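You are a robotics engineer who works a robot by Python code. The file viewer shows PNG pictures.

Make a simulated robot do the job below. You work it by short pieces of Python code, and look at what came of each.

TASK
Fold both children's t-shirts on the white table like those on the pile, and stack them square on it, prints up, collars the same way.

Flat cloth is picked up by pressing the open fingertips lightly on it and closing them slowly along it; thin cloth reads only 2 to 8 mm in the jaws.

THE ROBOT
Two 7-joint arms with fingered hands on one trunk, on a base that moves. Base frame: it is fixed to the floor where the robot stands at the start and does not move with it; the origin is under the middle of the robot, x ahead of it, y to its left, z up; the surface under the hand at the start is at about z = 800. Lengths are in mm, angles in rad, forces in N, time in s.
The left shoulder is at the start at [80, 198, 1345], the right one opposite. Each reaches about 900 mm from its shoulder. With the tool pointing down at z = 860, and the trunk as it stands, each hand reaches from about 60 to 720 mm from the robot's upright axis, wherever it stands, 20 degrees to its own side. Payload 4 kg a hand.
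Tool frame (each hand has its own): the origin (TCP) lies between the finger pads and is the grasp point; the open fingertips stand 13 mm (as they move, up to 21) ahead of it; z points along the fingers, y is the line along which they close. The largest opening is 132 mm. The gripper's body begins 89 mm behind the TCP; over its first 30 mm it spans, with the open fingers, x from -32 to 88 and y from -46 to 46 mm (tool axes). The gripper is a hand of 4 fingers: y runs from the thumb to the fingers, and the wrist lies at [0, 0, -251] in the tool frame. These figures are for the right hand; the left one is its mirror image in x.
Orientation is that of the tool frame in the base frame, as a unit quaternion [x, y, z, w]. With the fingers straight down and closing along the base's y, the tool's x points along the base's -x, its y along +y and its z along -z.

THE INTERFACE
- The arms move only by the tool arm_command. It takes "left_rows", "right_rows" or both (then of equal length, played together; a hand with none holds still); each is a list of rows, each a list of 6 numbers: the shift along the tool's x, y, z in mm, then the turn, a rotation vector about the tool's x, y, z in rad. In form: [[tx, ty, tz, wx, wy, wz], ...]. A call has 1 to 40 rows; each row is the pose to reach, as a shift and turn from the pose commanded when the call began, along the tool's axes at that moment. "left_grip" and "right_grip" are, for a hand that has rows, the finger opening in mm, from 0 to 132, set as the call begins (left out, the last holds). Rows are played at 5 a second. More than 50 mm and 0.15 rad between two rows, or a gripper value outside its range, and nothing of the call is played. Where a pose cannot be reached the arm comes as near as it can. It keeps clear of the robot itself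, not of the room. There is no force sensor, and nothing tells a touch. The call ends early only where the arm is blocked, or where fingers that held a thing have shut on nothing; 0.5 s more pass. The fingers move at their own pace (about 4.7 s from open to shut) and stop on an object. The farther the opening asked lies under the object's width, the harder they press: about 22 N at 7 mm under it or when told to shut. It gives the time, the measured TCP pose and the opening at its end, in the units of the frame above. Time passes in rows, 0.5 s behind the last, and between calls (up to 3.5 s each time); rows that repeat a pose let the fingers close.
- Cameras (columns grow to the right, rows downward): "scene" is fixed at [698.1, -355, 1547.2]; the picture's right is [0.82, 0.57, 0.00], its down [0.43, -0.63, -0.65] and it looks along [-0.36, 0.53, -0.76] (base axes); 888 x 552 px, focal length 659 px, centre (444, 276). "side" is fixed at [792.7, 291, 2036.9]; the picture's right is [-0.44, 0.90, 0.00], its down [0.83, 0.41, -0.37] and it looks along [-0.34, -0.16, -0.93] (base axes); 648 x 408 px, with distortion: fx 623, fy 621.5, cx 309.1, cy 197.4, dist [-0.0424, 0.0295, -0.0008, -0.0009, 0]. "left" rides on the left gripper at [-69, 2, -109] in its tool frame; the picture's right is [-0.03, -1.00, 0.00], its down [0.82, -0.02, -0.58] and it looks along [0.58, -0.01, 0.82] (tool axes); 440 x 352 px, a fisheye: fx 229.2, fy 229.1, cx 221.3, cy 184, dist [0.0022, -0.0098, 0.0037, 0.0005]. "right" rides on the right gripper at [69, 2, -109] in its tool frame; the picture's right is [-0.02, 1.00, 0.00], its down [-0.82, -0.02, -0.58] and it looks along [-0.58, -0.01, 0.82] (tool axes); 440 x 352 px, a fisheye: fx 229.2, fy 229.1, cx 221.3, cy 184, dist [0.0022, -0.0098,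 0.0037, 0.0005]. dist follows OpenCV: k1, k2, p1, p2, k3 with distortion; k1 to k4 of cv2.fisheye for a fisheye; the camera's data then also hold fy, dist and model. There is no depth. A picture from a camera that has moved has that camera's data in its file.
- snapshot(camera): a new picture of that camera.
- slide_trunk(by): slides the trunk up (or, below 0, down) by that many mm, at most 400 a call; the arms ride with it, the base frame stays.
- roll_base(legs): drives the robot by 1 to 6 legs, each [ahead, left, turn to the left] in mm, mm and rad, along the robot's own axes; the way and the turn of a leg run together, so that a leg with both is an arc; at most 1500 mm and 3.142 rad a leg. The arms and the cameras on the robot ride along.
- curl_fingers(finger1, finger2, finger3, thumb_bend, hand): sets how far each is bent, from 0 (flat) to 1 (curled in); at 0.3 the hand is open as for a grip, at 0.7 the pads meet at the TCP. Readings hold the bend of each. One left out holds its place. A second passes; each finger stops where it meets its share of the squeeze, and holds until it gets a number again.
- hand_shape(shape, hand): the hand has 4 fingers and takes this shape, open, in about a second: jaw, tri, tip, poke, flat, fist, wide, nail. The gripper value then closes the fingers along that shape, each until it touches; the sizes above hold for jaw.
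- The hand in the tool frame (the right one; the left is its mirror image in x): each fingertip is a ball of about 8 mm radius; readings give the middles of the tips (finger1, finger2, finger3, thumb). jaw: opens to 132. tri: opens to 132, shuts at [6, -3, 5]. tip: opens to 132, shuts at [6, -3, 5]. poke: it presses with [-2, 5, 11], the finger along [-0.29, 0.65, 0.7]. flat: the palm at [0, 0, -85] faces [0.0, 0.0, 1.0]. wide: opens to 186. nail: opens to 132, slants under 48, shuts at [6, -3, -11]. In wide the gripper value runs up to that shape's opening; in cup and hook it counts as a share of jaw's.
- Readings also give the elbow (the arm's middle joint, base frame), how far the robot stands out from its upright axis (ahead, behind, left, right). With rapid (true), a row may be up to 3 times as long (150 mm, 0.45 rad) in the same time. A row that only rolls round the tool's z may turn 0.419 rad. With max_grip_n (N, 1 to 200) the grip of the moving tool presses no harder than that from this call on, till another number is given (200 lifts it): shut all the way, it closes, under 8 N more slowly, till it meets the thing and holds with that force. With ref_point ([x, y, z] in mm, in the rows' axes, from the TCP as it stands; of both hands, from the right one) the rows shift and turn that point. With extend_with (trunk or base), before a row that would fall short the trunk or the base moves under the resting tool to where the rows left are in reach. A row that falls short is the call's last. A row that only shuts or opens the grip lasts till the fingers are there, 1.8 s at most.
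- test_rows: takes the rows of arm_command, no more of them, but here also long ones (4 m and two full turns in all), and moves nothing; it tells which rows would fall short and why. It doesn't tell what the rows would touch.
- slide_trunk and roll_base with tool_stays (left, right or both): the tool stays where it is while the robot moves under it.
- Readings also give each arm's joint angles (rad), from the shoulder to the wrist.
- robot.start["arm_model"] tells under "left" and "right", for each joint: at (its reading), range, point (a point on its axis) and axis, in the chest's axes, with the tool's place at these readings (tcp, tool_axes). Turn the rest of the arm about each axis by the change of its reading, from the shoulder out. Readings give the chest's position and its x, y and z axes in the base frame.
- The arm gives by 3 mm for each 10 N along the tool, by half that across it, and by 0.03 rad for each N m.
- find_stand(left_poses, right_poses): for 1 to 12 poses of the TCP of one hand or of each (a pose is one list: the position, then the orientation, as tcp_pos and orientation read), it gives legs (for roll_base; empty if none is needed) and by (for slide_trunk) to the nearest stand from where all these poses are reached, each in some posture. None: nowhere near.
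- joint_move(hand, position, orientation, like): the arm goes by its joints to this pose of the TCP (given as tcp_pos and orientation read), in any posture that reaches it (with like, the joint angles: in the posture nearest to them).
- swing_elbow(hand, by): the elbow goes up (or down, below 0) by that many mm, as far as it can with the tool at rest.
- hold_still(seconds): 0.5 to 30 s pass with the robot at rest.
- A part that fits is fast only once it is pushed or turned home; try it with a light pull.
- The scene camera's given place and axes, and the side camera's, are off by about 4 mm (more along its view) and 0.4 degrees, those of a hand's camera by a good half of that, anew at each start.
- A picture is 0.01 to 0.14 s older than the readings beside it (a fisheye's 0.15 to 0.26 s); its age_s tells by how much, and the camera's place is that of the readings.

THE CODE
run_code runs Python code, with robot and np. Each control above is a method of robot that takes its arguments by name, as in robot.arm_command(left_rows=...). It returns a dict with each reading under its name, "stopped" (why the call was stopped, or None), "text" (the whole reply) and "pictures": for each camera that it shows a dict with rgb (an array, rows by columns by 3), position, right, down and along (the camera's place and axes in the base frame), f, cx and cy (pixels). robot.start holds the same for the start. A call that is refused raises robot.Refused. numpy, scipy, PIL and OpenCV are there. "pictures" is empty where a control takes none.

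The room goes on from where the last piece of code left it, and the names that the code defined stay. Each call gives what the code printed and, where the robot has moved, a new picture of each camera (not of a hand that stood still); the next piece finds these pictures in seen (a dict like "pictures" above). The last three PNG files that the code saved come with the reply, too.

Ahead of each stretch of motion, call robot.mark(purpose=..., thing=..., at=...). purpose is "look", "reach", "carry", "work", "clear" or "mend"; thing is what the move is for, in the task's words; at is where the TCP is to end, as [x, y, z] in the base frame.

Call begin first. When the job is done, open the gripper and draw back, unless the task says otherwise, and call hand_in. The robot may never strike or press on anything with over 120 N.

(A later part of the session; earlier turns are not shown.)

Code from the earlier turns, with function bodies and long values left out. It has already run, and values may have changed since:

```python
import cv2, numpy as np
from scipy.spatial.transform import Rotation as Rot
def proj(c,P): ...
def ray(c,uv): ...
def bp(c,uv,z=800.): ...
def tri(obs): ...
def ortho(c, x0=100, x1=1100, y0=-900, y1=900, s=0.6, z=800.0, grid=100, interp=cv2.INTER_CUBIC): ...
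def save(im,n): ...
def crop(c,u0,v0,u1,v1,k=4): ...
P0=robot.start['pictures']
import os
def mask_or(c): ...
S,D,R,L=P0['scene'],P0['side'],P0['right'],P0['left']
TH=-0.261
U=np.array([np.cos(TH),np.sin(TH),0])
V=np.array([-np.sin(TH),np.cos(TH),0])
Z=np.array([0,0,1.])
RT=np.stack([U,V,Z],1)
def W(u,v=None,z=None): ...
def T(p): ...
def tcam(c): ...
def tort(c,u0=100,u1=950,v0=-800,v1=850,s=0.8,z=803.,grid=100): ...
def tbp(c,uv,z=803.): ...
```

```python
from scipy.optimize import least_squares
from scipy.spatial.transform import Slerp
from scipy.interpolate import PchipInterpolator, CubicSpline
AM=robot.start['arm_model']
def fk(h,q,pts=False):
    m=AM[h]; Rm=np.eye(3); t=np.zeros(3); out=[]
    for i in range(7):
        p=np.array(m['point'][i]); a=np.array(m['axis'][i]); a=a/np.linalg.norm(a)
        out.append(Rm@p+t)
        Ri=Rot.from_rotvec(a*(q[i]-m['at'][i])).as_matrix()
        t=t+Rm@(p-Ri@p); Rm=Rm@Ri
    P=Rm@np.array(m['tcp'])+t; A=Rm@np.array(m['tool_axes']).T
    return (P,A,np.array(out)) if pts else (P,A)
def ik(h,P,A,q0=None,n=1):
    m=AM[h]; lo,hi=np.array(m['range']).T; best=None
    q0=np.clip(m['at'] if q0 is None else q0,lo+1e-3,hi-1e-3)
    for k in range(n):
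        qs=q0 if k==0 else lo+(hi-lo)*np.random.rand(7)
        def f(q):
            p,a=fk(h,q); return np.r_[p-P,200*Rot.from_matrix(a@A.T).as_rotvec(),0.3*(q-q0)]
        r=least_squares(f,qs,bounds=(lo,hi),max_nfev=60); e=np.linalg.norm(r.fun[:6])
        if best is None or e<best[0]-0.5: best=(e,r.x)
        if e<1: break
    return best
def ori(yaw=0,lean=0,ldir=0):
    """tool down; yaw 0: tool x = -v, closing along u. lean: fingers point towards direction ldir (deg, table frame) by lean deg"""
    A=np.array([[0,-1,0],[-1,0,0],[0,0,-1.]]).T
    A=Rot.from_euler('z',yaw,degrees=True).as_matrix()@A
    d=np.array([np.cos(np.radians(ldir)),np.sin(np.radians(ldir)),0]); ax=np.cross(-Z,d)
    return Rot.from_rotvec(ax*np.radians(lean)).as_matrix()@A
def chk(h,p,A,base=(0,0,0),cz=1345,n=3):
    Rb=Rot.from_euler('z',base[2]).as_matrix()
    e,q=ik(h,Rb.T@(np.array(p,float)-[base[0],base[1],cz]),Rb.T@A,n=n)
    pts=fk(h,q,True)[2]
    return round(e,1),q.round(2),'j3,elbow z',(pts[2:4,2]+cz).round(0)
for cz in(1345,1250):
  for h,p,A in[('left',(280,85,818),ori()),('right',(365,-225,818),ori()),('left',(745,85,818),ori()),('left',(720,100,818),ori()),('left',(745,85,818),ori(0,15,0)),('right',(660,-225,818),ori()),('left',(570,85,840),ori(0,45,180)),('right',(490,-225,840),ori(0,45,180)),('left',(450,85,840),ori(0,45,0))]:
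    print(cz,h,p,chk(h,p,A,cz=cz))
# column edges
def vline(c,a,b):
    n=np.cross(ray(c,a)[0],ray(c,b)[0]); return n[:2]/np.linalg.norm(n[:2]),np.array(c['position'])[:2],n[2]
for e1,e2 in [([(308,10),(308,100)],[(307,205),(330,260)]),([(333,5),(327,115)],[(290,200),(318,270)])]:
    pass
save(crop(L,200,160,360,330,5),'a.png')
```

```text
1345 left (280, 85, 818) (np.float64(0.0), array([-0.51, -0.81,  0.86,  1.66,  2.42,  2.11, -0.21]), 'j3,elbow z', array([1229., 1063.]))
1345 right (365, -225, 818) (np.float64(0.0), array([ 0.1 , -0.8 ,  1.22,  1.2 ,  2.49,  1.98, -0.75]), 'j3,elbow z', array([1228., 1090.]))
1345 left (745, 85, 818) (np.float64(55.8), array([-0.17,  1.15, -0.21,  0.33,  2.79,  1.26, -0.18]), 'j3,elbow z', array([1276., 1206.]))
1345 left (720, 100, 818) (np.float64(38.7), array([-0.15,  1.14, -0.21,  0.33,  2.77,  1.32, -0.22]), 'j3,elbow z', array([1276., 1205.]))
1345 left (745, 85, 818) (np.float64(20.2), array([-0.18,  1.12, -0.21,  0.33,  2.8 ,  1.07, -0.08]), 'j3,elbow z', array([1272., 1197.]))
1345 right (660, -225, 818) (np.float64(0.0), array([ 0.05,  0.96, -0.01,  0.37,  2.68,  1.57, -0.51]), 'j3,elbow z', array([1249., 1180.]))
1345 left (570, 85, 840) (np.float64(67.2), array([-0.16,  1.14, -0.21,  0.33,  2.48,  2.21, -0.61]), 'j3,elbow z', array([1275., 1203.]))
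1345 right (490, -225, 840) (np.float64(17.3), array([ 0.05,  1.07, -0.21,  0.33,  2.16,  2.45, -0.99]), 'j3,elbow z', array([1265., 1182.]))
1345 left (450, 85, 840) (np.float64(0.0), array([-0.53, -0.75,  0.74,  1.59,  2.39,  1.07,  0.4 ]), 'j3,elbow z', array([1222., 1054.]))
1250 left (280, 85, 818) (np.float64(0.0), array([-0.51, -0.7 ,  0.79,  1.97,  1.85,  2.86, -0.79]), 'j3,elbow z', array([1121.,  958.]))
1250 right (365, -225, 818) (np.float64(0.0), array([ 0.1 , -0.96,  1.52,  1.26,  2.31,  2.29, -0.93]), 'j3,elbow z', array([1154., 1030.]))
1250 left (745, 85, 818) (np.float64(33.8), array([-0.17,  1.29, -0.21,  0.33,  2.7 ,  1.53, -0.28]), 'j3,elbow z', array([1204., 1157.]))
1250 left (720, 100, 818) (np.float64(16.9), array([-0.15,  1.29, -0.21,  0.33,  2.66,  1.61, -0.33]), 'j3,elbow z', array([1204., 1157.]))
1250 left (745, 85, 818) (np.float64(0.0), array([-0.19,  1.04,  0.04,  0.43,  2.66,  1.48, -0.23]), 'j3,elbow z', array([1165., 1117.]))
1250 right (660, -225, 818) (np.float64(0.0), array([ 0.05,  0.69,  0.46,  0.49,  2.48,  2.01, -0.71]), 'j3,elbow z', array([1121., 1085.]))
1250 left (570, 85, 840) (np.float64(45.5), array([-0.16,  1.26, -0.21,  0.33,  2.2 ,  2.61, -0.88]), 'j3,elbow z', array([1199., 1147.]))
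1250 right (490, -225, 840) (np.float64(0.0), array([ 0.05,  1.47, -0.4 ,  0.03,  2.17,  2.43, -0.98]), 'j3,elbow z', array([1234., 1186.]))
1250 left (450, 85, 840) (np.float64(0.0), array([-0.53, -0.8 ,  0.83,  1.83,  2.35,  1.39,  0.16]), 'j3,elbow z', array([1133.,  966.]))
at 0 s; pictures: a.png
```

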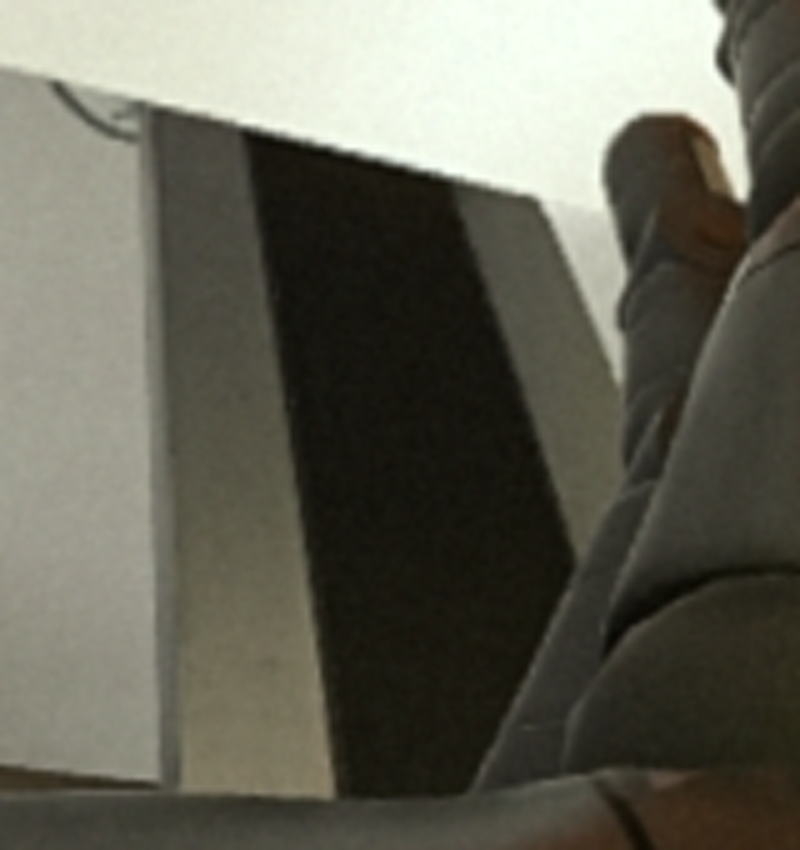

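```python
def dirxy(c,uv): d=ray(c,uv)[0]; return d[1]/d[0]
c=np.array(L['position'])
for a,b in[((235,290),(320,230)),((262,280),(312,262))]:
    s1,s2=dirxy(L,a),dirxy(L,b); dx=-2*c[1]/(s1+s2); print('x',c[0]+dx,'y',c[1]+s1*dx)
print(bp(D,[(417,150),(403,125),(411,175),(300,97)],250).round(0),bp(D,[(417,150),(403,125),(411,175),(300,97)],350).round(0))
```

```text
x -67.84000356282695 y 135.0725973997424
x -61.48850370031414 y 70.42663379084604
[[-153.  211.  250.]
 [-217.  136.  250.]
 [ -63.  228.  250.]
 [-163. -212.  250.]] [[-100.  216.  350.]
 [-160.  144.  350.]
 [ -15.  231.  350.]
 [-110. -183.  350.]]
at 0 s; pictures: none, as the robot has not moved
```

```python
def wpose(p,A): return list(map(float,W(p)))+list(map(float,Rot.from_matrix(RT@A).as_quat()))
LP=[((272,85,818),ori()),((550,85,840),ori(0,25,180)),((756,85,818),ori()),((470,85,840),ori(0,35,0))]
RP=[((365,-225,818),ori()),((490,-225,840),ori(0,25,180)),((662,-225,818),ori()),((540,-225,840),ori(0,35,0))]
print(robot.find_stand(left_poses=[wpose(*x) for x in LP],right_poses=[wpose(*x) for x in RP]))
for b in[(90,-50,0),(110,-50,0)]:
  for cz in(1345,1300):
    print(b,cz)
    for x in LP: print('  L',x[0],chk('left',*x,base=b,cz=cz))
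    for x in RP: print('  R',x[0],chk('right',*x,base=b,cz=cz))
```

```text
{'stopped': None, 'text': 'legs: [[150.0, -150.0, 0.0], [0.0, 0.0, -0.262]]\nby: 0.0', 'legs': [[150.0, -150.0, 0.0], [0.0, 0.0, -0.262]], 'by': 0.0, 'pictures': {}}
(90, -50, 0) 1345
  L (272, 85, 818) (np.float64(0.0), array([-0.55, -1.15,  0.76,  1.95,  2.53,  1.9 , -0.06]), 'j3,elbow z', array([1277., 1108.]))
  L (550, 85, 840) (np.float64(0.0), array([-0.13,  0.26,  0.5 ,  0.87,  1.91,  2.86, -1.15]), 'j3,elbow z', array([1183., 1086.]))
  L (756, 85, 818) (np.float64(3.2), array([-0.11,  1.13, -0.21,  0.33,  2.72,  1.47, -0.32]), 'j3,elbow z', array([1274., 1201.]))
  L (470, 85, 840) (np.float64(0.0), array([-0.38, -0.98,  0.79,  1.77,  2.56,  1.19,  0.13]), 'j3,elbow z', array([1252., 1080.]))
  R (365, -225, 818) (np.float64(0.0), array([-0.11, -1.13,  1.17,  1.52,  2.53,  1.9 , -0.5 ]), 'j3,elbow z', array([1273., 1107.]))
  R (490, -225, 840) (np.float64(0.0), array([-0.05, -0.21,  1.2 ,  0.53,  2.13,  2.56, -0.98]), 'j3,elbow z', array([1181., 1119.]))
  R (662, -225, 818) (np.float64(0.0), array([-0.05,  0.2 ,  0.71,  0.66,  2.53,  1.91, -0.57]), 'j3,elbow z', array([1181., 1106.]))
  R (540, -225, 840) (np.float64(0.0), array([-0.1 , -0.91,  1.02,  1.47,  2.76,  1.14, -0.19]), 'j3,elbow z', array([1242., 1079.]))
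(90, -50, 0) 1300
  L (272, 85, 818) (np.float64(0.0), array([-0.55, -1.15,  0.75,  2.11,  2.42,  2.11, -0.18]), 'j3,elbow z', array([1232., 1063.]))
  L (550, 85, 840) (np.float64(0.0), array([-0.13,  0.12,  0.96,  0.55,  1.91,  2.86, -1.15]), 'j3,elbow z', array([1133., 1086.]))
  L (756, 85, 818) (np.float64(0.0), array([-0.11,  0.87,  0.13,  0.48,  2.59,  1.79, -0.45]), 'j3,elbow z', array([1193., 1133.]))
  L (470, 85, 840) (np.float64(0.0), array([-0.38, -1.  ,  0.81,  1.91,  2.52,  1.36,  0.03]), 'j3,elbow z', array([1210., 1038.]))
  R (365, -225, 818) (np.float64(0.0), array([-0.11, -1.15,  1.19,  1.66,  2.42,  2.1 , -0.6 ]), 'j3,elbow z', array([1232., 1066.]))
  R (490, -225, 840) (np.float64(0.0), array([-0.05, -0.28,  1.44,  0.4 ,  2.04,  2.67, -1.06]), 'j3,elbow z', array([1139., 1105.]))
  R (662, -225, 818) (np.float64(0.0), array([-0.05,  0.15,  0.84,  0.69,  2.44,  2.07, -0.65]), 'j3,elbow z', array([1134., 1073.]))
  R (540, -225, 840) (np.float64(0.0), array([-0.1 , -0.95,  1.08,  1.57,  2.72,  1.29, -0.25]), 'j3,elbow z', array([1203., 1041.]))
(110, -50, 0) 1345
  L (272, 85, 818) (np.float64(0.0), array([-0.65, -1.15,  0.66,  2.04,  2.54,  1.88,  0.05]), 'j3,elbow z', array([1277., 1112.]))
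  L (550, 85, 840) (np.float64(0.0), array([-0.13,  0.12,  0.67,  0.84,  1.91,  2.86, -1.15]), 'j3,elbow z', array([1178., 1086.]))
  L (756, 85, 818) (np.float64(0.0), array([-0.11,  0.79,  0.13,  0.48,  2.63,  1.68, -0.4 ]), 'j3,elbow z', array([1228., 1155.]))
  L (470, 85, 840) (np.float64(0.0), array([-0.43, -1.03,  0.77,  1.82,  2.53,  1.18,  0.19]), 'j3,elbow z', array([1259., 1088.]))
  R (365, -225, 818) (np.float64(0.0), array([-0.13, -1.15,  1.09,  1.63,  2.53,  1.9 , -0.48]), 'j3,elbow z', array([1277., 1107.]))
  R (490, -225, 840) (np.float64(0.0), array([-0.06, -0.32,  1.28,  0.57,  2.13,  2.56, -0.98]), 'j3,elbow z', array([1186., 1118.]))
  R (662, -225, 818) (np.float64(0.0), array([-0.05,  0.09,  0.79,  0.71,  2.51,  1.94, -0.58]), 'j3,elbow z', array([1178., 1099.]))
  R (540, -225, 840) (np.float64(0.0), array([-0.11, -0.98,  1.01,  1.52,  2.76,  1.12, -0.17]), 'j3,elbow z', array([1251., 1085.]))
(110, -50, 0) 1300
  L (272, 85, 818) (np.float64(0.0), array([-0.65, -1.15,  0.65,  2.2 ,  2.43,  2.09, -0.07]), 'j3,elbow z', array([1232., 1067.]))
  L (550, 85, 840) (np.float64(0.0), array([-0.13, -0.  ,  1.09,  0.54,  1.91,  2.86, -1.15]), 'j3,elbow z', array([1132., 1086.]))
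  L (756, 85, 818) (np.float64(0.0), array([-0.11,  0.68,  0.3 ,  0.58,  2.53,  1.9 , -0.5 ]), 'j3,elbow z', array([1170., 1107.]))
  L (470, 85, 840) (np.float64(0.0), array([-0.43, -1.05,  0.78,  1.96,  2.5 ,  1.34,  0.1 ]), 'j3,elbow z', array([1217., 1046.]))
  R (365, -225, 818) (np.float64(0.0), array([-0.13, -1.15,  1.08,  1.79,  2.41,  2.12, -0.6 ]), 'j3,elbow z', array([1232., 1062.]))
  R (490, -225, 840) (np.float64(0.0), array([-0.06, -0.39,  1.52,  0.44,  2.05,  2.67, -1.06]), 'j3,elbow z', array([1145., 1105.]))
  R (662, -225, 818) (np.float64(0.0), array([-0.05,  0.04,  0.92,  0.73,  2.43,  2.1 , -0.67]), 'j3,elbow z', array([1132., 1066.]))
  R (540, -225, 840) (np.float64(0.0), array([-0.11, -1.02,  1.07,  1.64,  2.72,  1.27, -0.23]), 'j3,elbow z', array([1212., 1046.]))
at 0 s; pictures: scene, side
```

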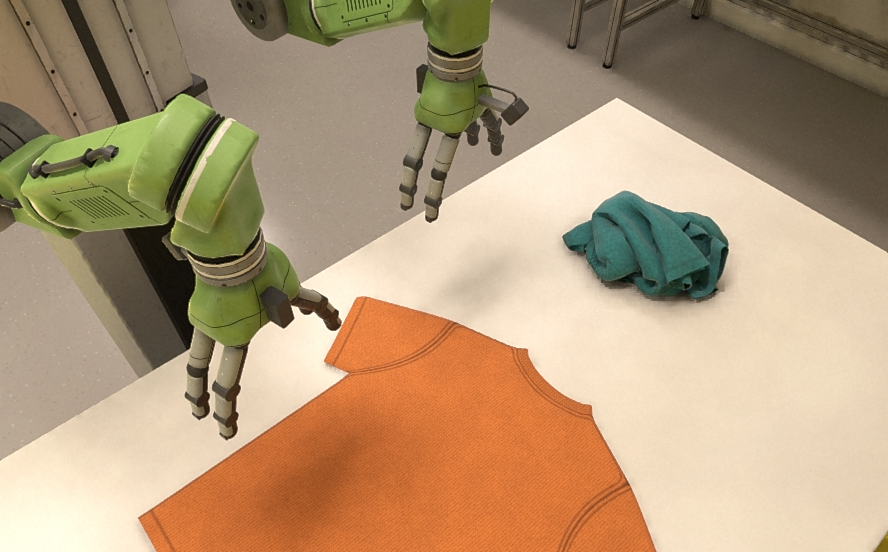

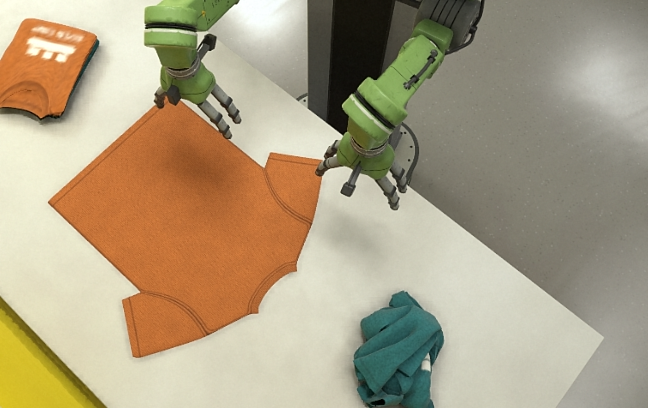

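```python
from scipy.interpolate import CubicHermiteSpline
last=dict(robot.start); cmd={}
def meas(h,r=None):
    r=r or last
    return T(r[h+'_tcp_pos']),RT.T@Rot.from_quat(r[h+'_orientation']).as_matrix()
def sync(hs=('left','right')):
    for h in hs: cmd[h]=meas(h)
def tips(h):
    p,A=meas(h); return p+np.array(last[h+'_fingertips'])@A.T
def base():
    x,y,a=last['robot x, y, heading']; p=T([x,y,0]); return np.array([p[0],p[1],a-TH])
def status():
    print('t',last['time_s'],'stopped',last['stopped'],'base',base().round(3),'chest z',last['chest position'][2])
    for h in('left','right'):
        p,A=meas(h); e=Rot.from_matrix(A@cmd[h][1].T).magnitude()
        print(h,p.round(1),'err',(p-cmd[h][0]).round(1),round(e,3),'grip',last[h+'_gripper_width'],'tipz',tips(h)[:,2].round(1),'q',np.round(last[h+'_joint angles'],2))
def upd(r):
    last.update({k:v for k,v in r.items()})
    if r.get('stopped'): print('STOPPED',r['stopped'])
    return r
def interp(start,wps,ns,ease=(True,True)):
    t=np.r_[0,np.cumsum(ns)]; P=[start[0]]; rv=[np.zeros(3)]; As=[start[1]]
    for w in wps:
        P.append(np.array(w[0],float) if w[0] is not None else P[-1]); As.append(w[1] if w[1] is not None else As[-1])
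    P=np.array(P); tt=np.arange(1,t[-1]+1)
    def sp(Y):
        d=PchipInterpolator(t,Y).derivative()(t) if len(t)>2 else np.repeat((Y[1:]-Y[:1])/t[-1],2,0)
        if ease[0]: d[0]=0.3*(Y[1]-Y[0])/ns[0]
        if ease[1]: d[-1]=0.15*(Y[-1]-Y[-2])/ns[-1]
        return CubicHermiteSpline(t,Y,d)(tt)
    Q=[Rot.from_matrix(a).as_quat() for a in As]
    for i in range(1,len(Q)):
        if Q[i]@Q[i-1]<0: Q[i]=-Q[i]
    Qs=sp(np.array(Q)); Qs/=np.linalg.norm(Qs,axis=1,keepdims=True)
    return list(zip(sp(P),Rot.from_quat(Qs).as_matrix()))
def rows(start,poses):
    p0,A0=start
    return [list(map(float,np.r_[A0.T@(p-p0),Rot.from_matrix(A0.T@A).as_rotvec()])) for p,A in poses]
def steps(start,poses):
    ps=[start]+list(poses)
    return max(np.linalg.norm(a[0]-b[0]) for a,b in zip(ps,ps[1:])),max(Rot.from_matrix(a[1].T@b[1]).magnitude() for a,b in zip(ps,ps[1:]))
def play(Lp=None,Rp=None,lg=None,rg=None,test=False,**kw):
    a={}
    for h,ps,g in(('left',Lp,lg),('right',Rp,rg)):
        if ps is None: continue
        a[h+'_rows']=rows(cmd[h],ps)
        if test: print(h,'rows',len(ps),'max step',np.round(steps(cmd[h],ps),3))
        if g is not None and not test: a[h+'_grip']=float(g)
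    if test:
        r=robot.test_rows(**a); print(r['text']); return r
    r=upd(robot.arm_command(**a,**kw))
    for h,ps in(('left',Lp),('right',Rp)):
        if ps is None: continue
        cmd[h]=ps[-1]
        if r['stopped'] or np.linalg.norm(meas(h)[0]-cmd[h][0])>12:
            print('resync',h,(meas(h)[0]-cmd[h][0]).round(1)); print(r['text'][:400]); sync([h])
    return r
def move(L=None,R=None,n=(10,),lg=None,rg=None,test=False,ease=(True,True),**kw):
    Lp=interp(cmd['left'],L,n,ease) if L else None; Rp=interp(cmd['right'],R,n,ease) if R else None
    return play(Lp,Rp,lg,rg,test,**kw)
def leg_to(u,v,a):
    b=base(); da=a-b[2]; d=np.array([u-b[0],v-b[1]]); th=b[2]+da/2
    k=1 if abs(da)<1e-3 else (da/2)/np.sin(da/2)
    c,s=np.cos(th),np.sin(th); return [float(k*(c*d[0]+s*d[1])),float(k*(-s*d[0]+c*d[1])),float(da)]
def roll(u,v,a,**kw):
    r=upd(robot.roll_base(legs=[leg_to(u,v,a)],**kw)); sync(); return r
def mark(purpose,thing,p): robot.mark(purpose=purpose,thing=thing,at=[float(x) for x in W(p)])
def snap(c): return robot.snapshot(camera=c)['pictures'][c]
sync()
mark('reach','orange t-shirt',(275,85,818))
r=roll(100,-60,0); status()
```

```text
t 1.9 stopped None base [ 1.03172e+02 -5.80430e+01  1.00000e-02] chest z 1344.8
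left [446.7 120.7 999.1] err [0. 0. 0.] 0.0 grip 132.0 tipz [994.  995.1 993.6 994.9] q [-0.08 -1.06  1.66  1.44  1.91  2.79 -2.73]
right [ 456.7 -218.3  998.3] err [0. 0. 0.] 0.0 grip 132.0 tipz [994.1 992.5 993.4 993.4] q [-0.13 -0.99  1.63  1.42  1.85  2.86  0.41]
at 2 s; pictures: scene, right, left, side
```

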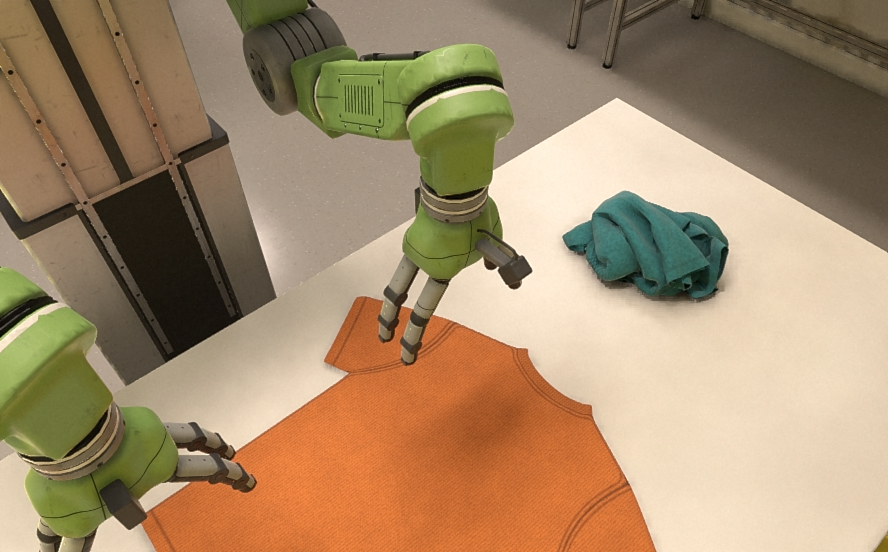

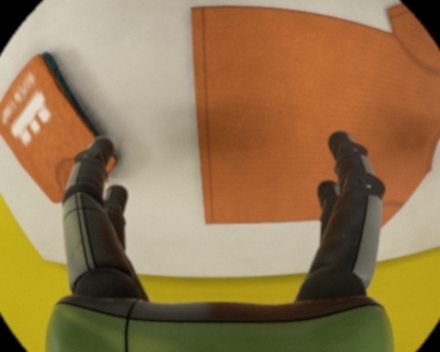

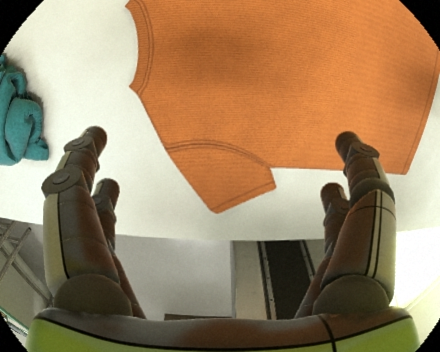

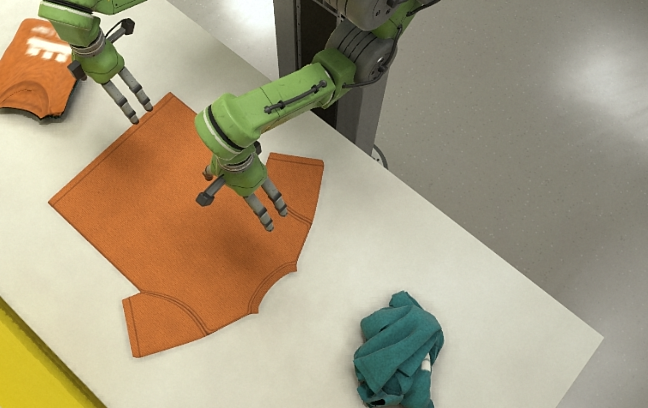

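```python
P1=dict(seen)
save(np.vstack([tort(P1['right'],200,850,-750,350,1,804),tort(P1['left'],100,700,-450,650,1,804)]),'a.png'); save(tort(P1['right'],250,700,-750,-300,2,832,50),'b.png')
print(tbp(P1['right'],[(192,8),(205,223)],804), tbp(P1['left'],[(213,213),(275,188),(271,168),(408,174),(131,88),(126,5)],804))
```

```text
[[ 338.95241362 -253.07788288  804.        ]
 [ 690.02655022 -253.16533811  804.        ]] [[ 234.17750548  128.44702679  804.        ]
 [ 293.57172941   25.5697302   804.        ]
 [ 332.25309472   38.66129321  804.        ]
 [ 336.89112107 -262.73448164  804.        ]
 [ 455.86471383  244.79470634  804.        ]
 [ 573.89873421  246.1725208   804.        ]]
at 2 s; pictures: a.png, b.png
```

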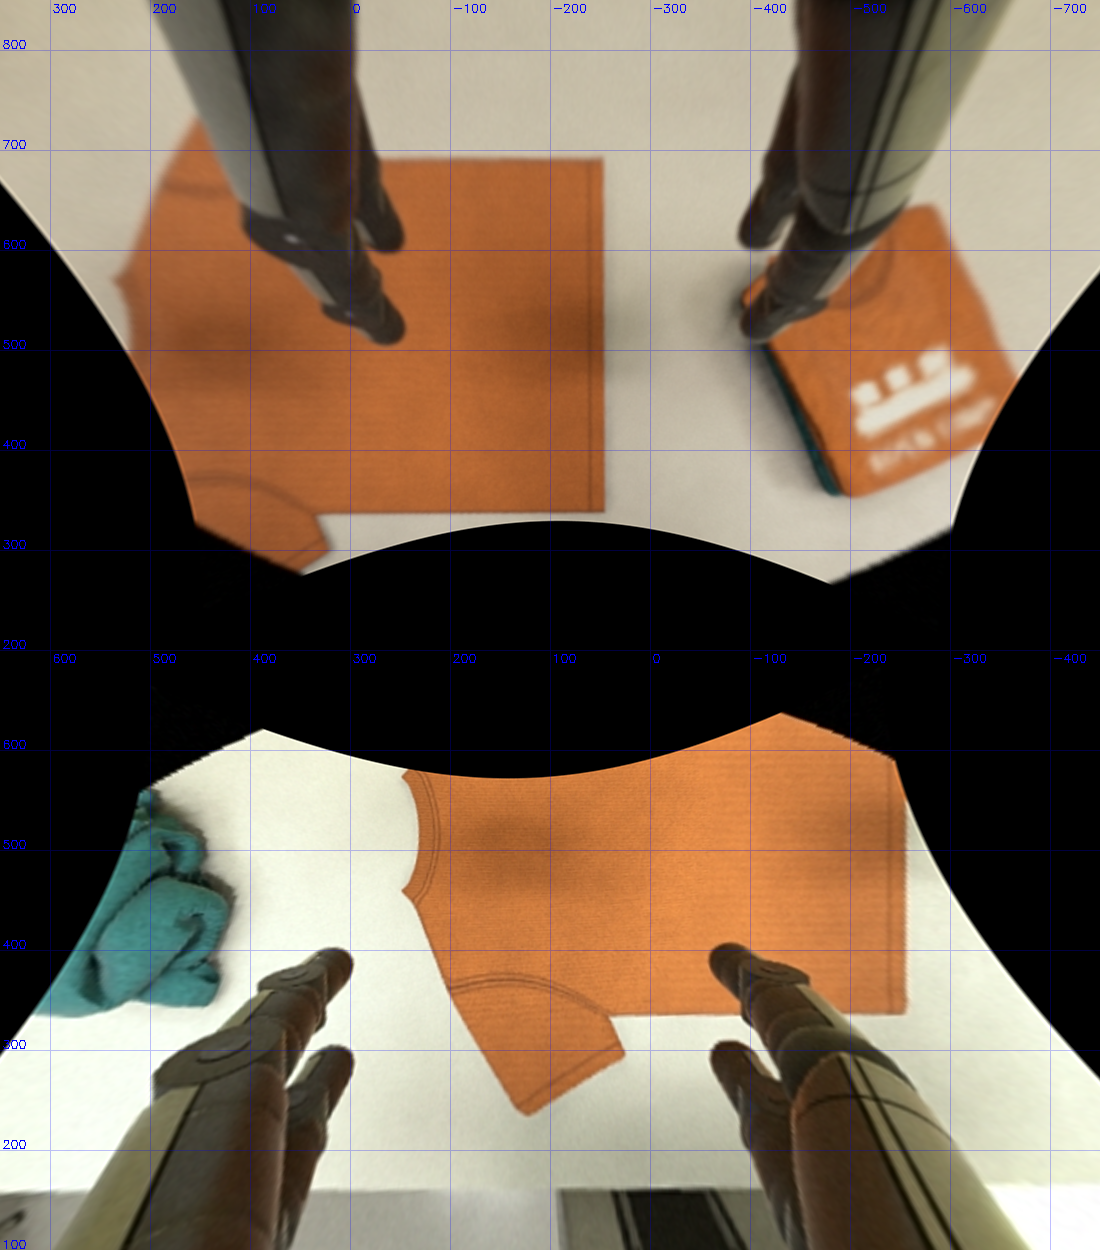

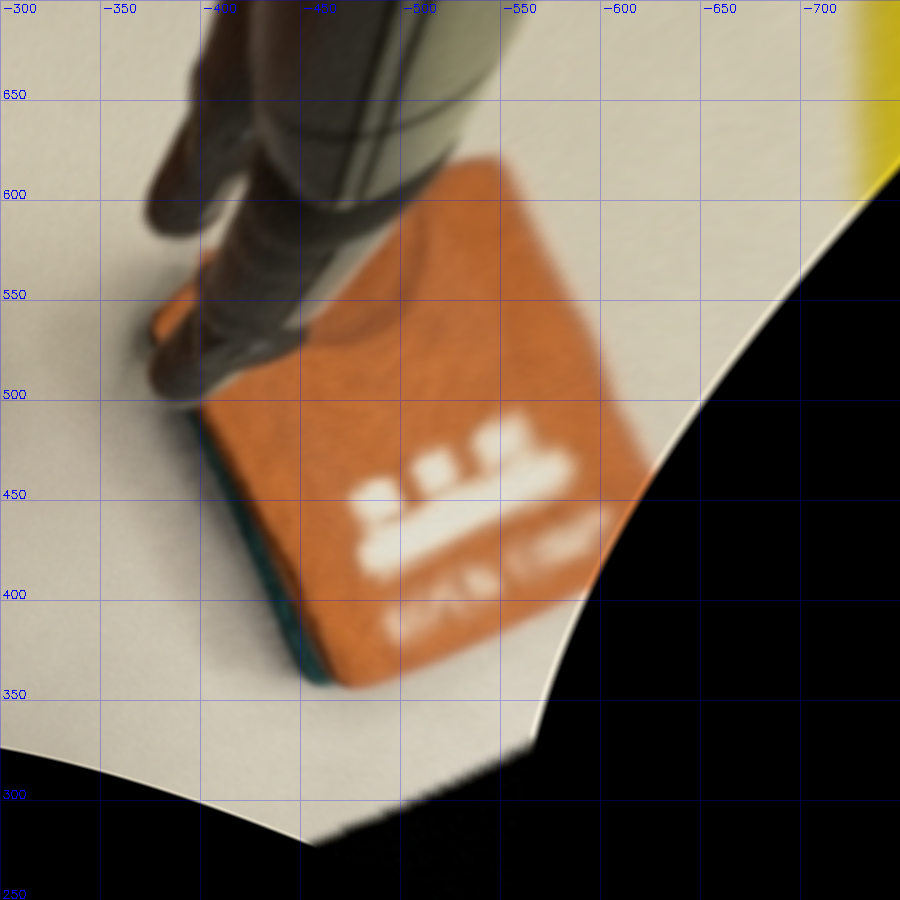

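```python
gL=np.array([265,77])+25*np.array([0.864,0.504]); gR=np.array([336+25,-226])
Lw=[((gL[0],gL[1],834),ori(30))]; Rw=[((gR[0],gR[1],834),ori(0))]
r=move(Lw,Rw,n=(21,),test=True)
if 'short' not in r['text'] or 'no row' in r['text'].lower():
    mark('reach','orange t-shirt, near sleeve and hem corner',(gL[0],gL[1],818))
    move(Lw,Rw,n=(21,),lg=30,rg=30); status(); print(last['left_fingertips'],last['right_fingertips'])
```

```text
left rows 21 max step [15.323  0.152]
right rows 21 max step [12.565  0.109]
every row is in reach
left fingertips at the last pose, as now bent (base frame): [[223.0, 12.0, 829.0], [232.0, -22.0, 829.0], [375.0, 16.0, 829.0], [366.0, 51.0, 829.0]]
right fingertips at the last pose, as now bent (base frame): [[213.0, -308.0, 830.0], [223.0, -273.0, 830.0], [365.0, -311.0, 830.0], [356.0, -346.0, 830.0]]
Traceback (most recent call last):
  File "code12", line 7, in <module>
    move(Lw,Rw,n=(21,),lg=30,rg=30); status(); print(last['left_fingertips'],last['right_fingertips'])
    ~~~~^^^^^^^^^^^^^^^^^^^^^^^^^^^
  File "code10", line 61, in move
    return play(Lp,Rp,lg,rg,test,**kw)
  File "code10", line 52, in play
    r=upd(robot.arm_command(**a,**kw))
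          ~~~~~~~~~~~~~~~~~^^^^^^^^^^
Refused: row 11 steps farther than a row can; nothing moved
at 2 s; pictures: scene, side
```

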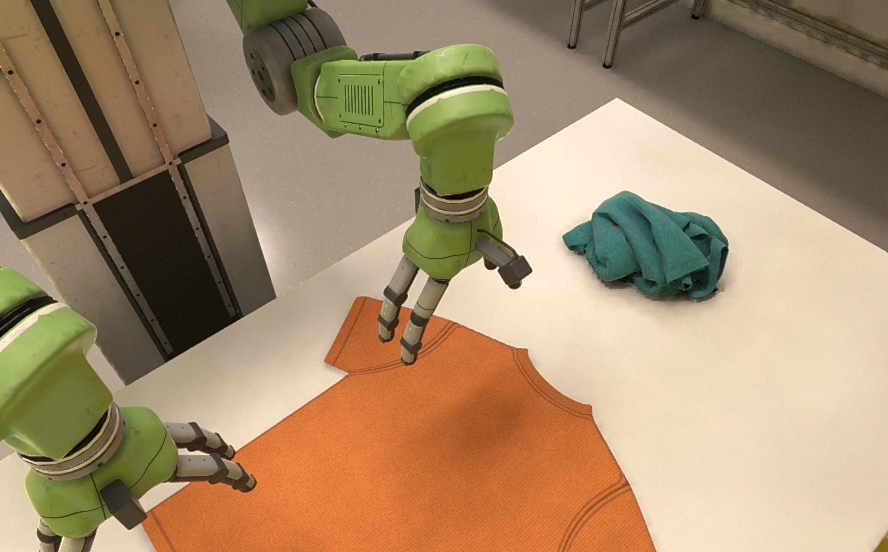

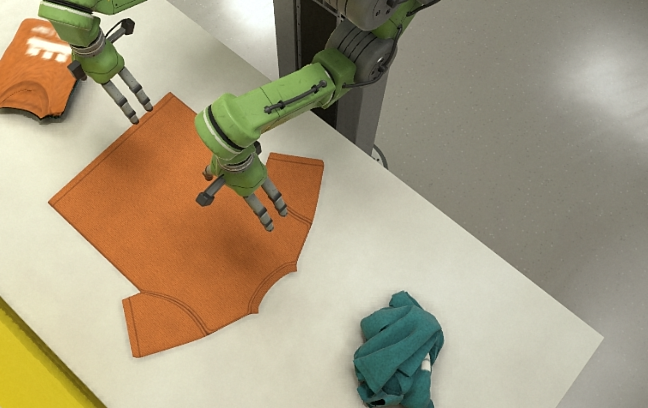

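```python
move(Lw,Rw,n=(23,),lg=30,rg=30); status(); print(last['left_fingertips'],last['right_fingertips']); print(tips('left').round(1),tips('right').round(1))
```

```text
t 7.1 stopped None base [ 1.02927e+02 -5.79010e+01  1.00000e-02] chest z 1341.0
left [284.4  91.4 834.1] err [-2.2  1.8  0.1] 0.004 grip 29.7 tipz [829.5 828.5 829.9 829.1] q [-0.45 -0.83  0.22  2.35  2.38  2.16  0.21]
right [ 359.1 -224.   834.6] err [-1.9  2.   0.6] 0.004 grip 29.0 tipz [829.5 829.3 830.1 830.3] q [-0.17 -0.93  0.77  1.91  2.38  2.17 -0.58]
[[-18.5, 23.1, 4.6], [17.9, 23.3, 5.5], [18.3, -23.6, 4.2], [-17.9, -22.9, 5.1]] [[18.0, 23.5, 5.1], [-18.6, 22.6, 5.2], [-18.0, -23.2, 4.5], [17.5, -23.5, 4.4]]
[[255.1  95.9 829.5]
 [273.1  64.3 828.5]
 [313.9  87.3 829.9]
 [295.3 118.3 829.1]] [[ 335.5 -242.   829.5]
 [ 336.5 -205.4  829.3]
 [ 382.3 -206.1  830.1]
 [ 382.5 -241.6  830.3]]
at 7 s; pictures: scene, right, left, side
```

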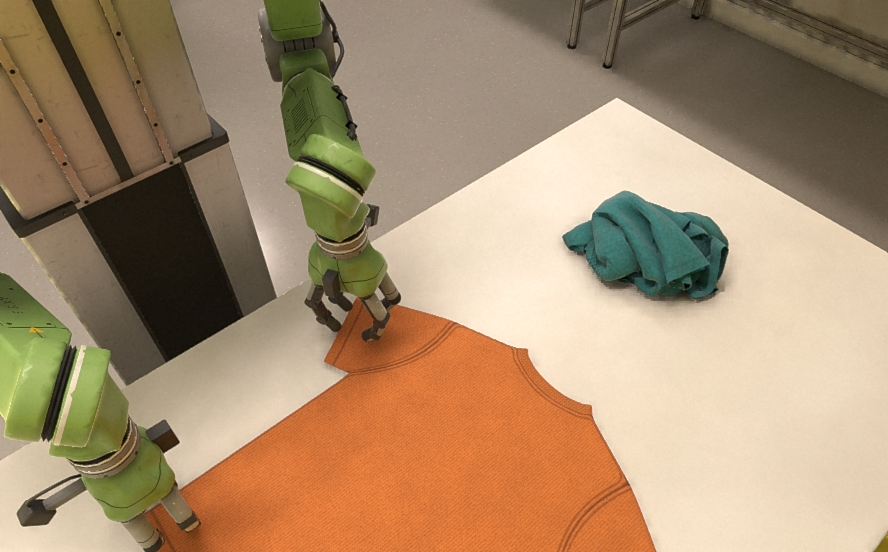

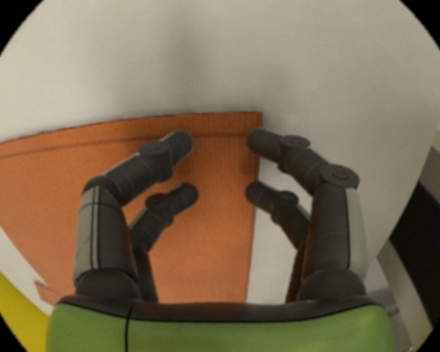

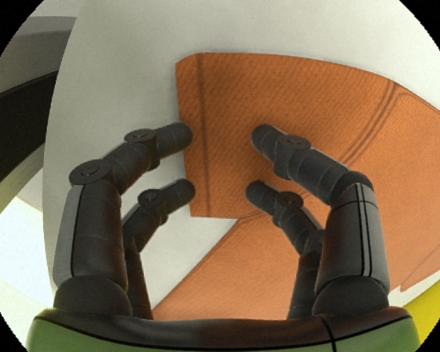

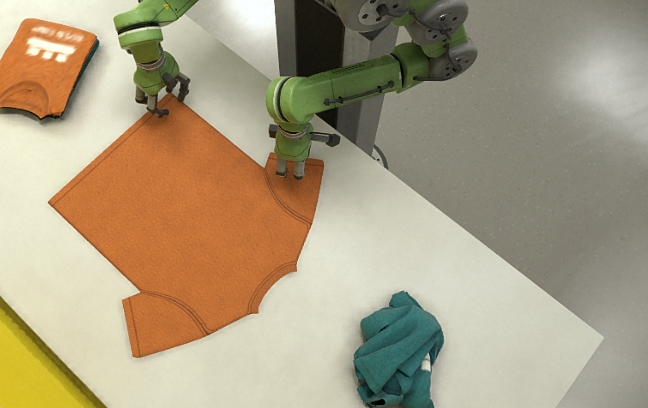

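```python
P2=dict(seen); sync()
def tt(o):
    p,e=tri(o); return T(p).round(1),e
print(tt([(P2['right'],(262.5,111.5)),(P1['right'],(191.5,8)),(P0['right'],(98,42.5)),(P0['scene'],(138.5,517.5))]))
print(tt([(P2['left'],(190.5,217)),(P1['left'],(276,188.5)),(P0['scene'],(324,361))]))
print(tbp(P2['right'],[(262.5,111.5),(247,300)],804),tbp(P2['left'],[(190.5,217),(176,64),(192,53)],804))
```

```text
(array([ 336. , -250.4,  803. ]), [array([-4.6,  0.1]), array([ 2.7, -2.2]), array([-0.5, -0.5]), array([-2.2,  2.1])])
(array([295. ,  26. , 804.9]), [array([2.5, 0.4]), array([-1. , -0.9]), array([-2.8, -0.9])])
[[ 333.15386856 -250.78452129  804.        ]
 [ 331.45704833   -1.75253275  804.        ]] [[293.33714448  24.4164601  804.        ]
 [230.39379168 126.11986324 804.        ]
 [235.43565532 136.42364035 804.        ]]
at 7 s; pictures: none, as the robot has not moved
```

```python
pl,pr=cmd['left'][0].copy(),cmd['right'][0].copy()
move([((pl[0]-1,pl[1],812),ori(30))],[((pr[0]-1,pr[1],812),ori(0))],n=(5,)); status(); print(last['left_fingertips'],last['right_fingertips'])
```

```text
t 8.6 stopped None base [ 1.02927e+02 -5.79010e+01  1.00000e-02] chest z 1341.3
left [283.8  90.4 815.7] err [ 0.4 -1.   3.7] 0.009 grip 30.0 tipz [810.4 811.1 811.6 810.4] q [-0.44 -0.81  0.18  2.31  2.45  2.06  0.25]
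right [ 358.4 -224.   815.4] err [0.4 0.  3.4] 0.007 grip 29.4 tipz [810.2 810.  811.  811.2] q [-0.17 -0.9   0.71  1.88  2.43  2.08 -0.53]
[[-18.0, 22.4, 5.2], [17.9, 22.2, 4.8], [18.3, -23.6, 4.2], [-17.9, -22.9, 5.1]] [[18.0, 23.5, 5.1], [-18.6, 22.6, 5.2], [-18.0, -23.2, 4.5], [17.5, -23.5, 4.4]]
at 9 s; pictures: scene, right, left, side
```

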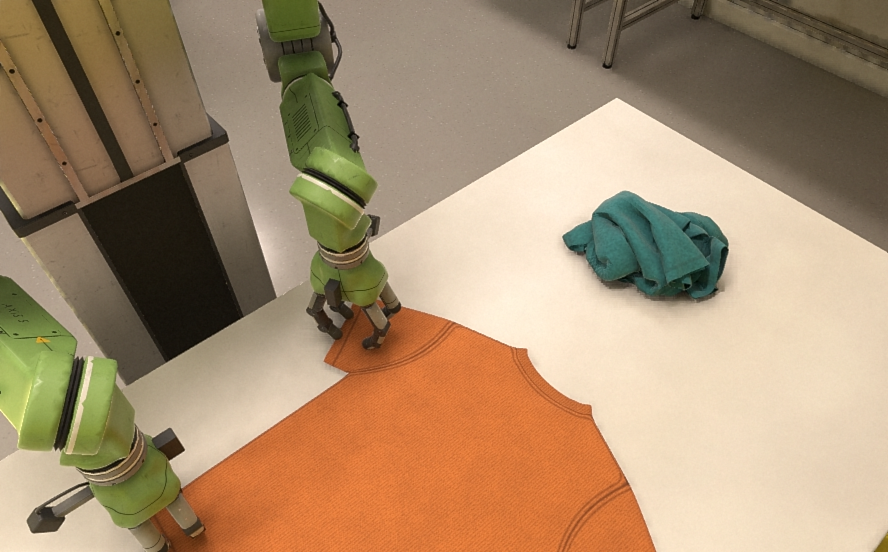

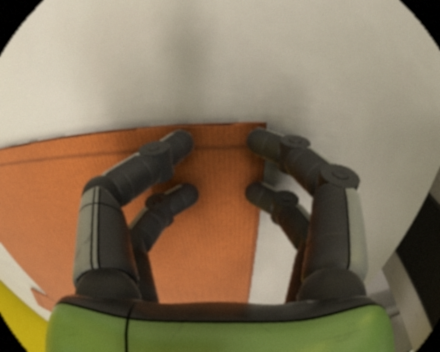

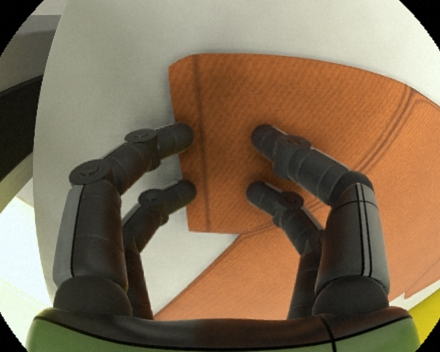

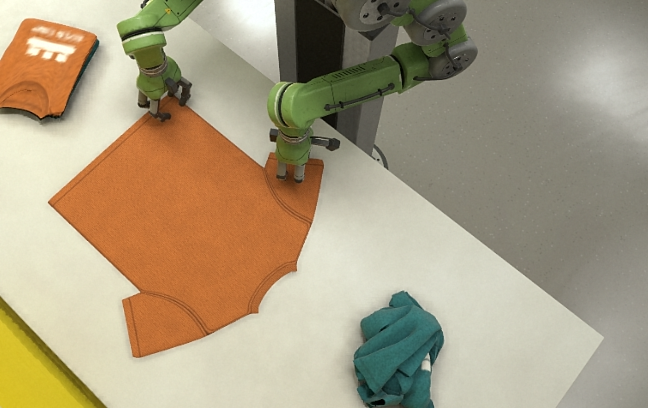

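```python
pl,pr=cmd['left'][0].copy(),cmd['right'][0].copy()
pl2=pl+[9*.864,9*.504,1.5]; pr2=pr+[9,0,1.5]
move([(pl2,ori(30)),(pl2,None)],[(pr2,ori(0)),(pr2,None)],n=(5,3),lg=0,rg=0); status(); print(last['left_fingertips'],last['right_fingertips'])
```

```text
t 10.9 stopped None base [ 1.02927e+02 -5.79010e+01  1.00000e-02] chest z 1341.0
left [291.   95.  816.5] err [-0.1 -0.9  3. ] 0.007 grip 0.0 tipz [810.  810.6 810.6 810.1] q [-0.38 -0.8   0.19  2.3   2.44  2.09  0.18]
right [ 367.6 -224.1  816.7] err [ 0.5 -0.1  3.2] 0.008 grip 0.0 tipz [810.3 809.5 810.9 810. ] q [-0.16 -0.88  0.72  1.86  2.42  2.1  -0.56]
[[-18.0, 10.6, 6.4], [18.0, 9.6, 6.0], [17.5, -6.7, 6.0], [-17.8, -5.3, 6.3]] [[18.6, 8.5, 6.3], [-17.8, 6.5, 7.1], [-17.6, -9.2, 5.9], [17.8, -6.5, 6.8]]
at 11 s; pictures: scene, right, left, side
```

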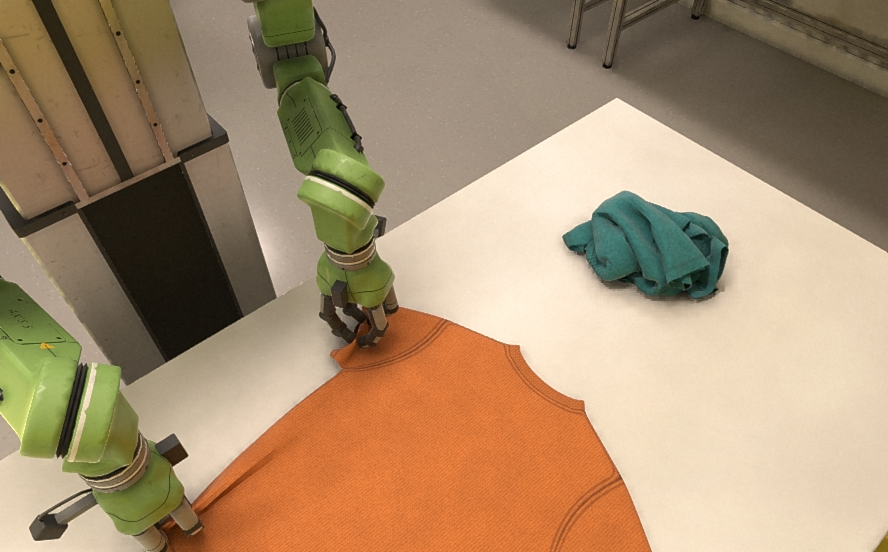

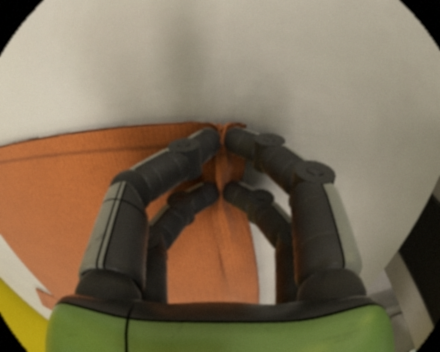

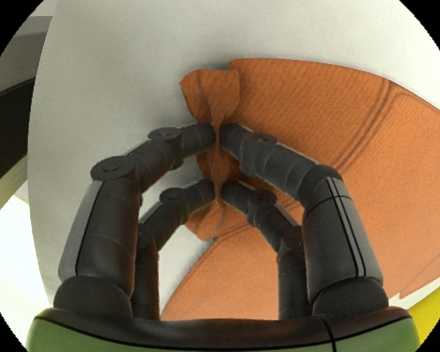

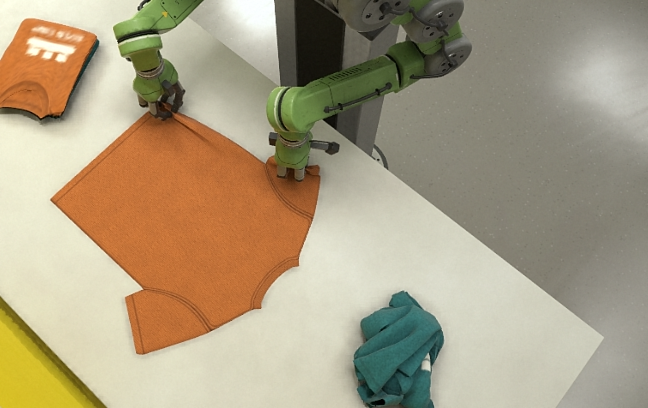

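```python
def outline(c,z=804,mk=None,eps=2.0,k=1):
    m=(mk or mask_or)(c); cs,_=cv2.findContours(m,cv2.RETR_EXTERNAL,cv2.CHAIN_APPROX_NONE)
    for cc in sorted(cs,key=cv2.contourArea)[::-1][:k]:
        ap=cv2.approxPolyDP(cc,eps,True).reshape(-1,2); print(' '.join('(%d,%d)'%(p[0],p[1]) for p in tbp(c,ap,z)))
outline(seen['side']); outline(P0['side'])
save(tort(seen['side'],200,850,-320,320,1.5,804,50),'a.png'); save(np.hstack([crop(seen['left'],120,40,320,280,3),crop(seen['right'],120,40,320,280,3)]),'b.png')
```

```text
(247,121) (268,108) (272,126) (279,114) (302,120) (325,72) (306,61) (294,34) (320,34) (327,-66) (346,-173) (361,-210) (375,-202) (393,-212) (395,-253) (684,-253) (686,36) (724,23) (783,119) (771,135) (686,185) (574,228) (560,242) (545,231) (510,223) (466,227) (443,240) (426,224) (316,178) (276,153)
(233,118) (293,25) (330,38) (330,-222) (347,-221) (341,-260) (362,-238) (371,-238) (370,-256) (691,-254) (694,36) (731,22) (791,116) (787,129) (681,193) (587,229) (570,242) (561,234) (516,226) (476,231) (454,244) (432,227) (365,204) (263,147) (259,126)
at 11 s; pictures: a.png, b.png
```

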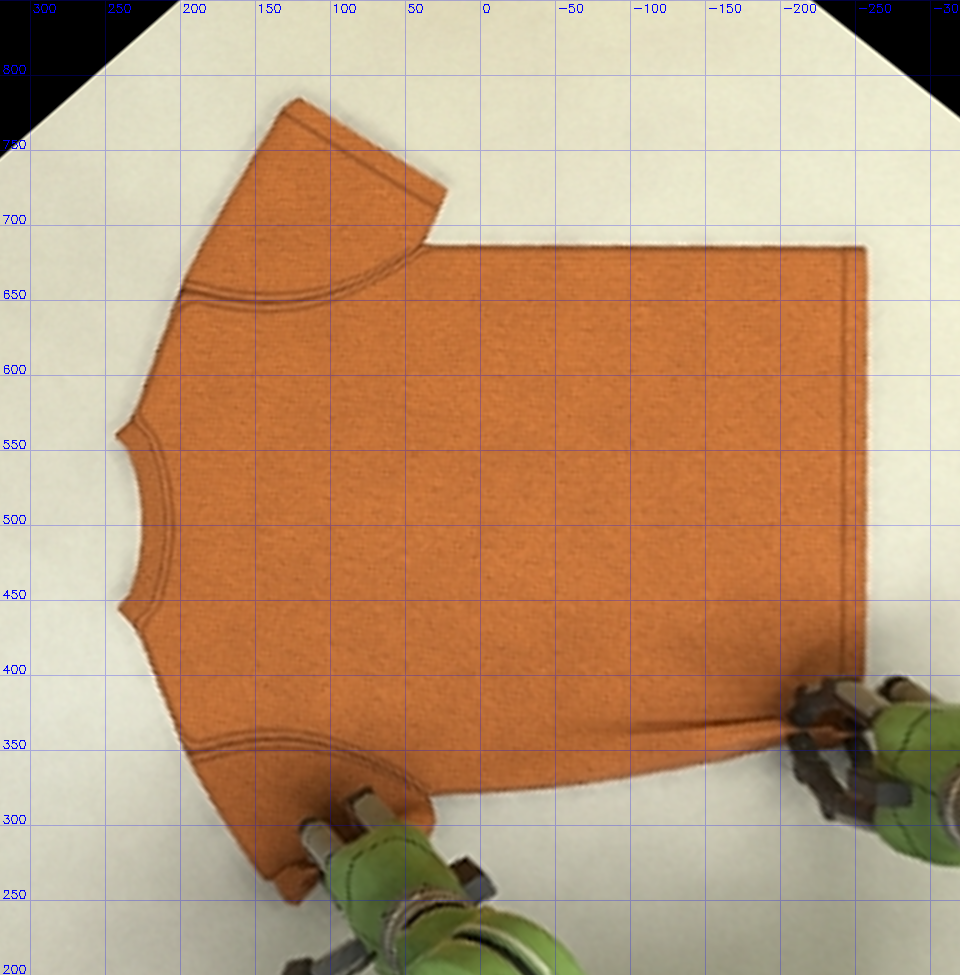

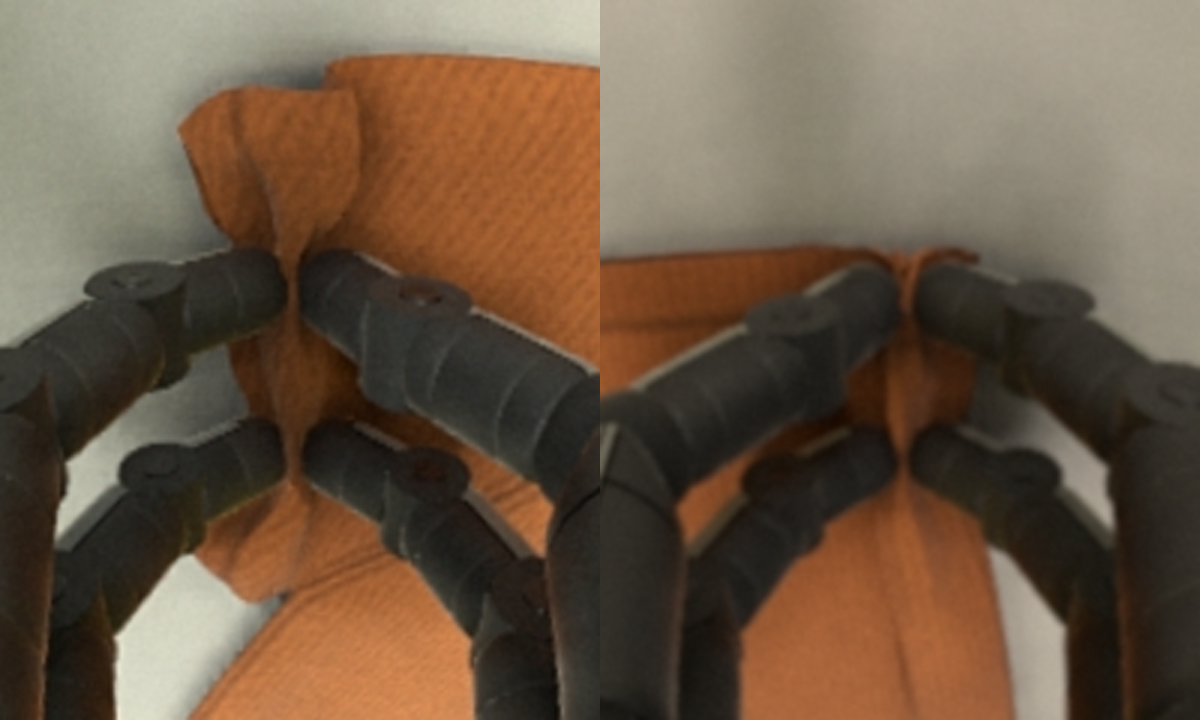

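```python
def arc(p0,p1,h,N,A_of,skew=0):
    out=[]; p0=np.array(p0,float);p1=np.array(p1,float)
    for i in range(1,N+1):
        s=i/N; s=0.5*s+0.5*(3*s*s-2*s**3); th=np.pi*s; f=(1-np.cos(th))/2; f=0.8*f+0.2*s
        p=p0+(p1-p0)*f; p[2]+=h*np.sin(th); out.append((p,A_of(s)))
    return out
Lp=arc(cmd['left'][0],(528,95,830),95,18,lambda s:ori(30-60*s,25*s,210-60*s))
Rp=arc(cmd['right'][0],(452,-224,828),36,18,lambda s:ori(0,25*s,180))
r=play(Lp,Rp,test=True)
if 'every row is in reach' in r['text']:
    mark('work','fold near side of orange t-shirt',(528,95,830)); play(Lp,Rp); status()
    save(tort(seen['side'],200,850,-320,320,1.5,804,50),'a.png')
```

```text
left rows 18 max step [24.057  0.079]
right rows 18 max step [8.914 0.03 ]
every row is in reach
left fingertips at the last pose, as now bent (base frame): [[540.0, -24.0, 829.0], [515.0, -50.0, 829.0], [525.0, -60.0, 822.0], [549.0, -34.0, 823.0]]
right fingertips at the last pose, as now bent (base frame): [[364.0, -348.0, 827.0], [375.0, -314.0, 825.0], [389.0, -317.0, 819.0], [377.0, -352.0, 820.0]]
t 17.2 stopped None base [ 1.02927e+02 -5.79010e+01  1.00000e-02] chest z 1348.0
left [529.1  95.  830.1] err [ 1.1 -0.   0.1] 0.004 grip 0.0 tipz [830.  828.8 821.9 823.2] q [-0.22 -0.07  1.08  0.47  2.08  2.44 -1.26]
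right [ 452.7 -224.2  828.6] err [ 0.7 -0.2  0.6] 0.007 grip 0.0 tipz [826.4 824.9 819.4 819.6] q [-0.07 -0.39  1.08  0.92  1.99  2.74 -1.1 ]
at 17 s; pictures: scene, right, left, side, a.png
```

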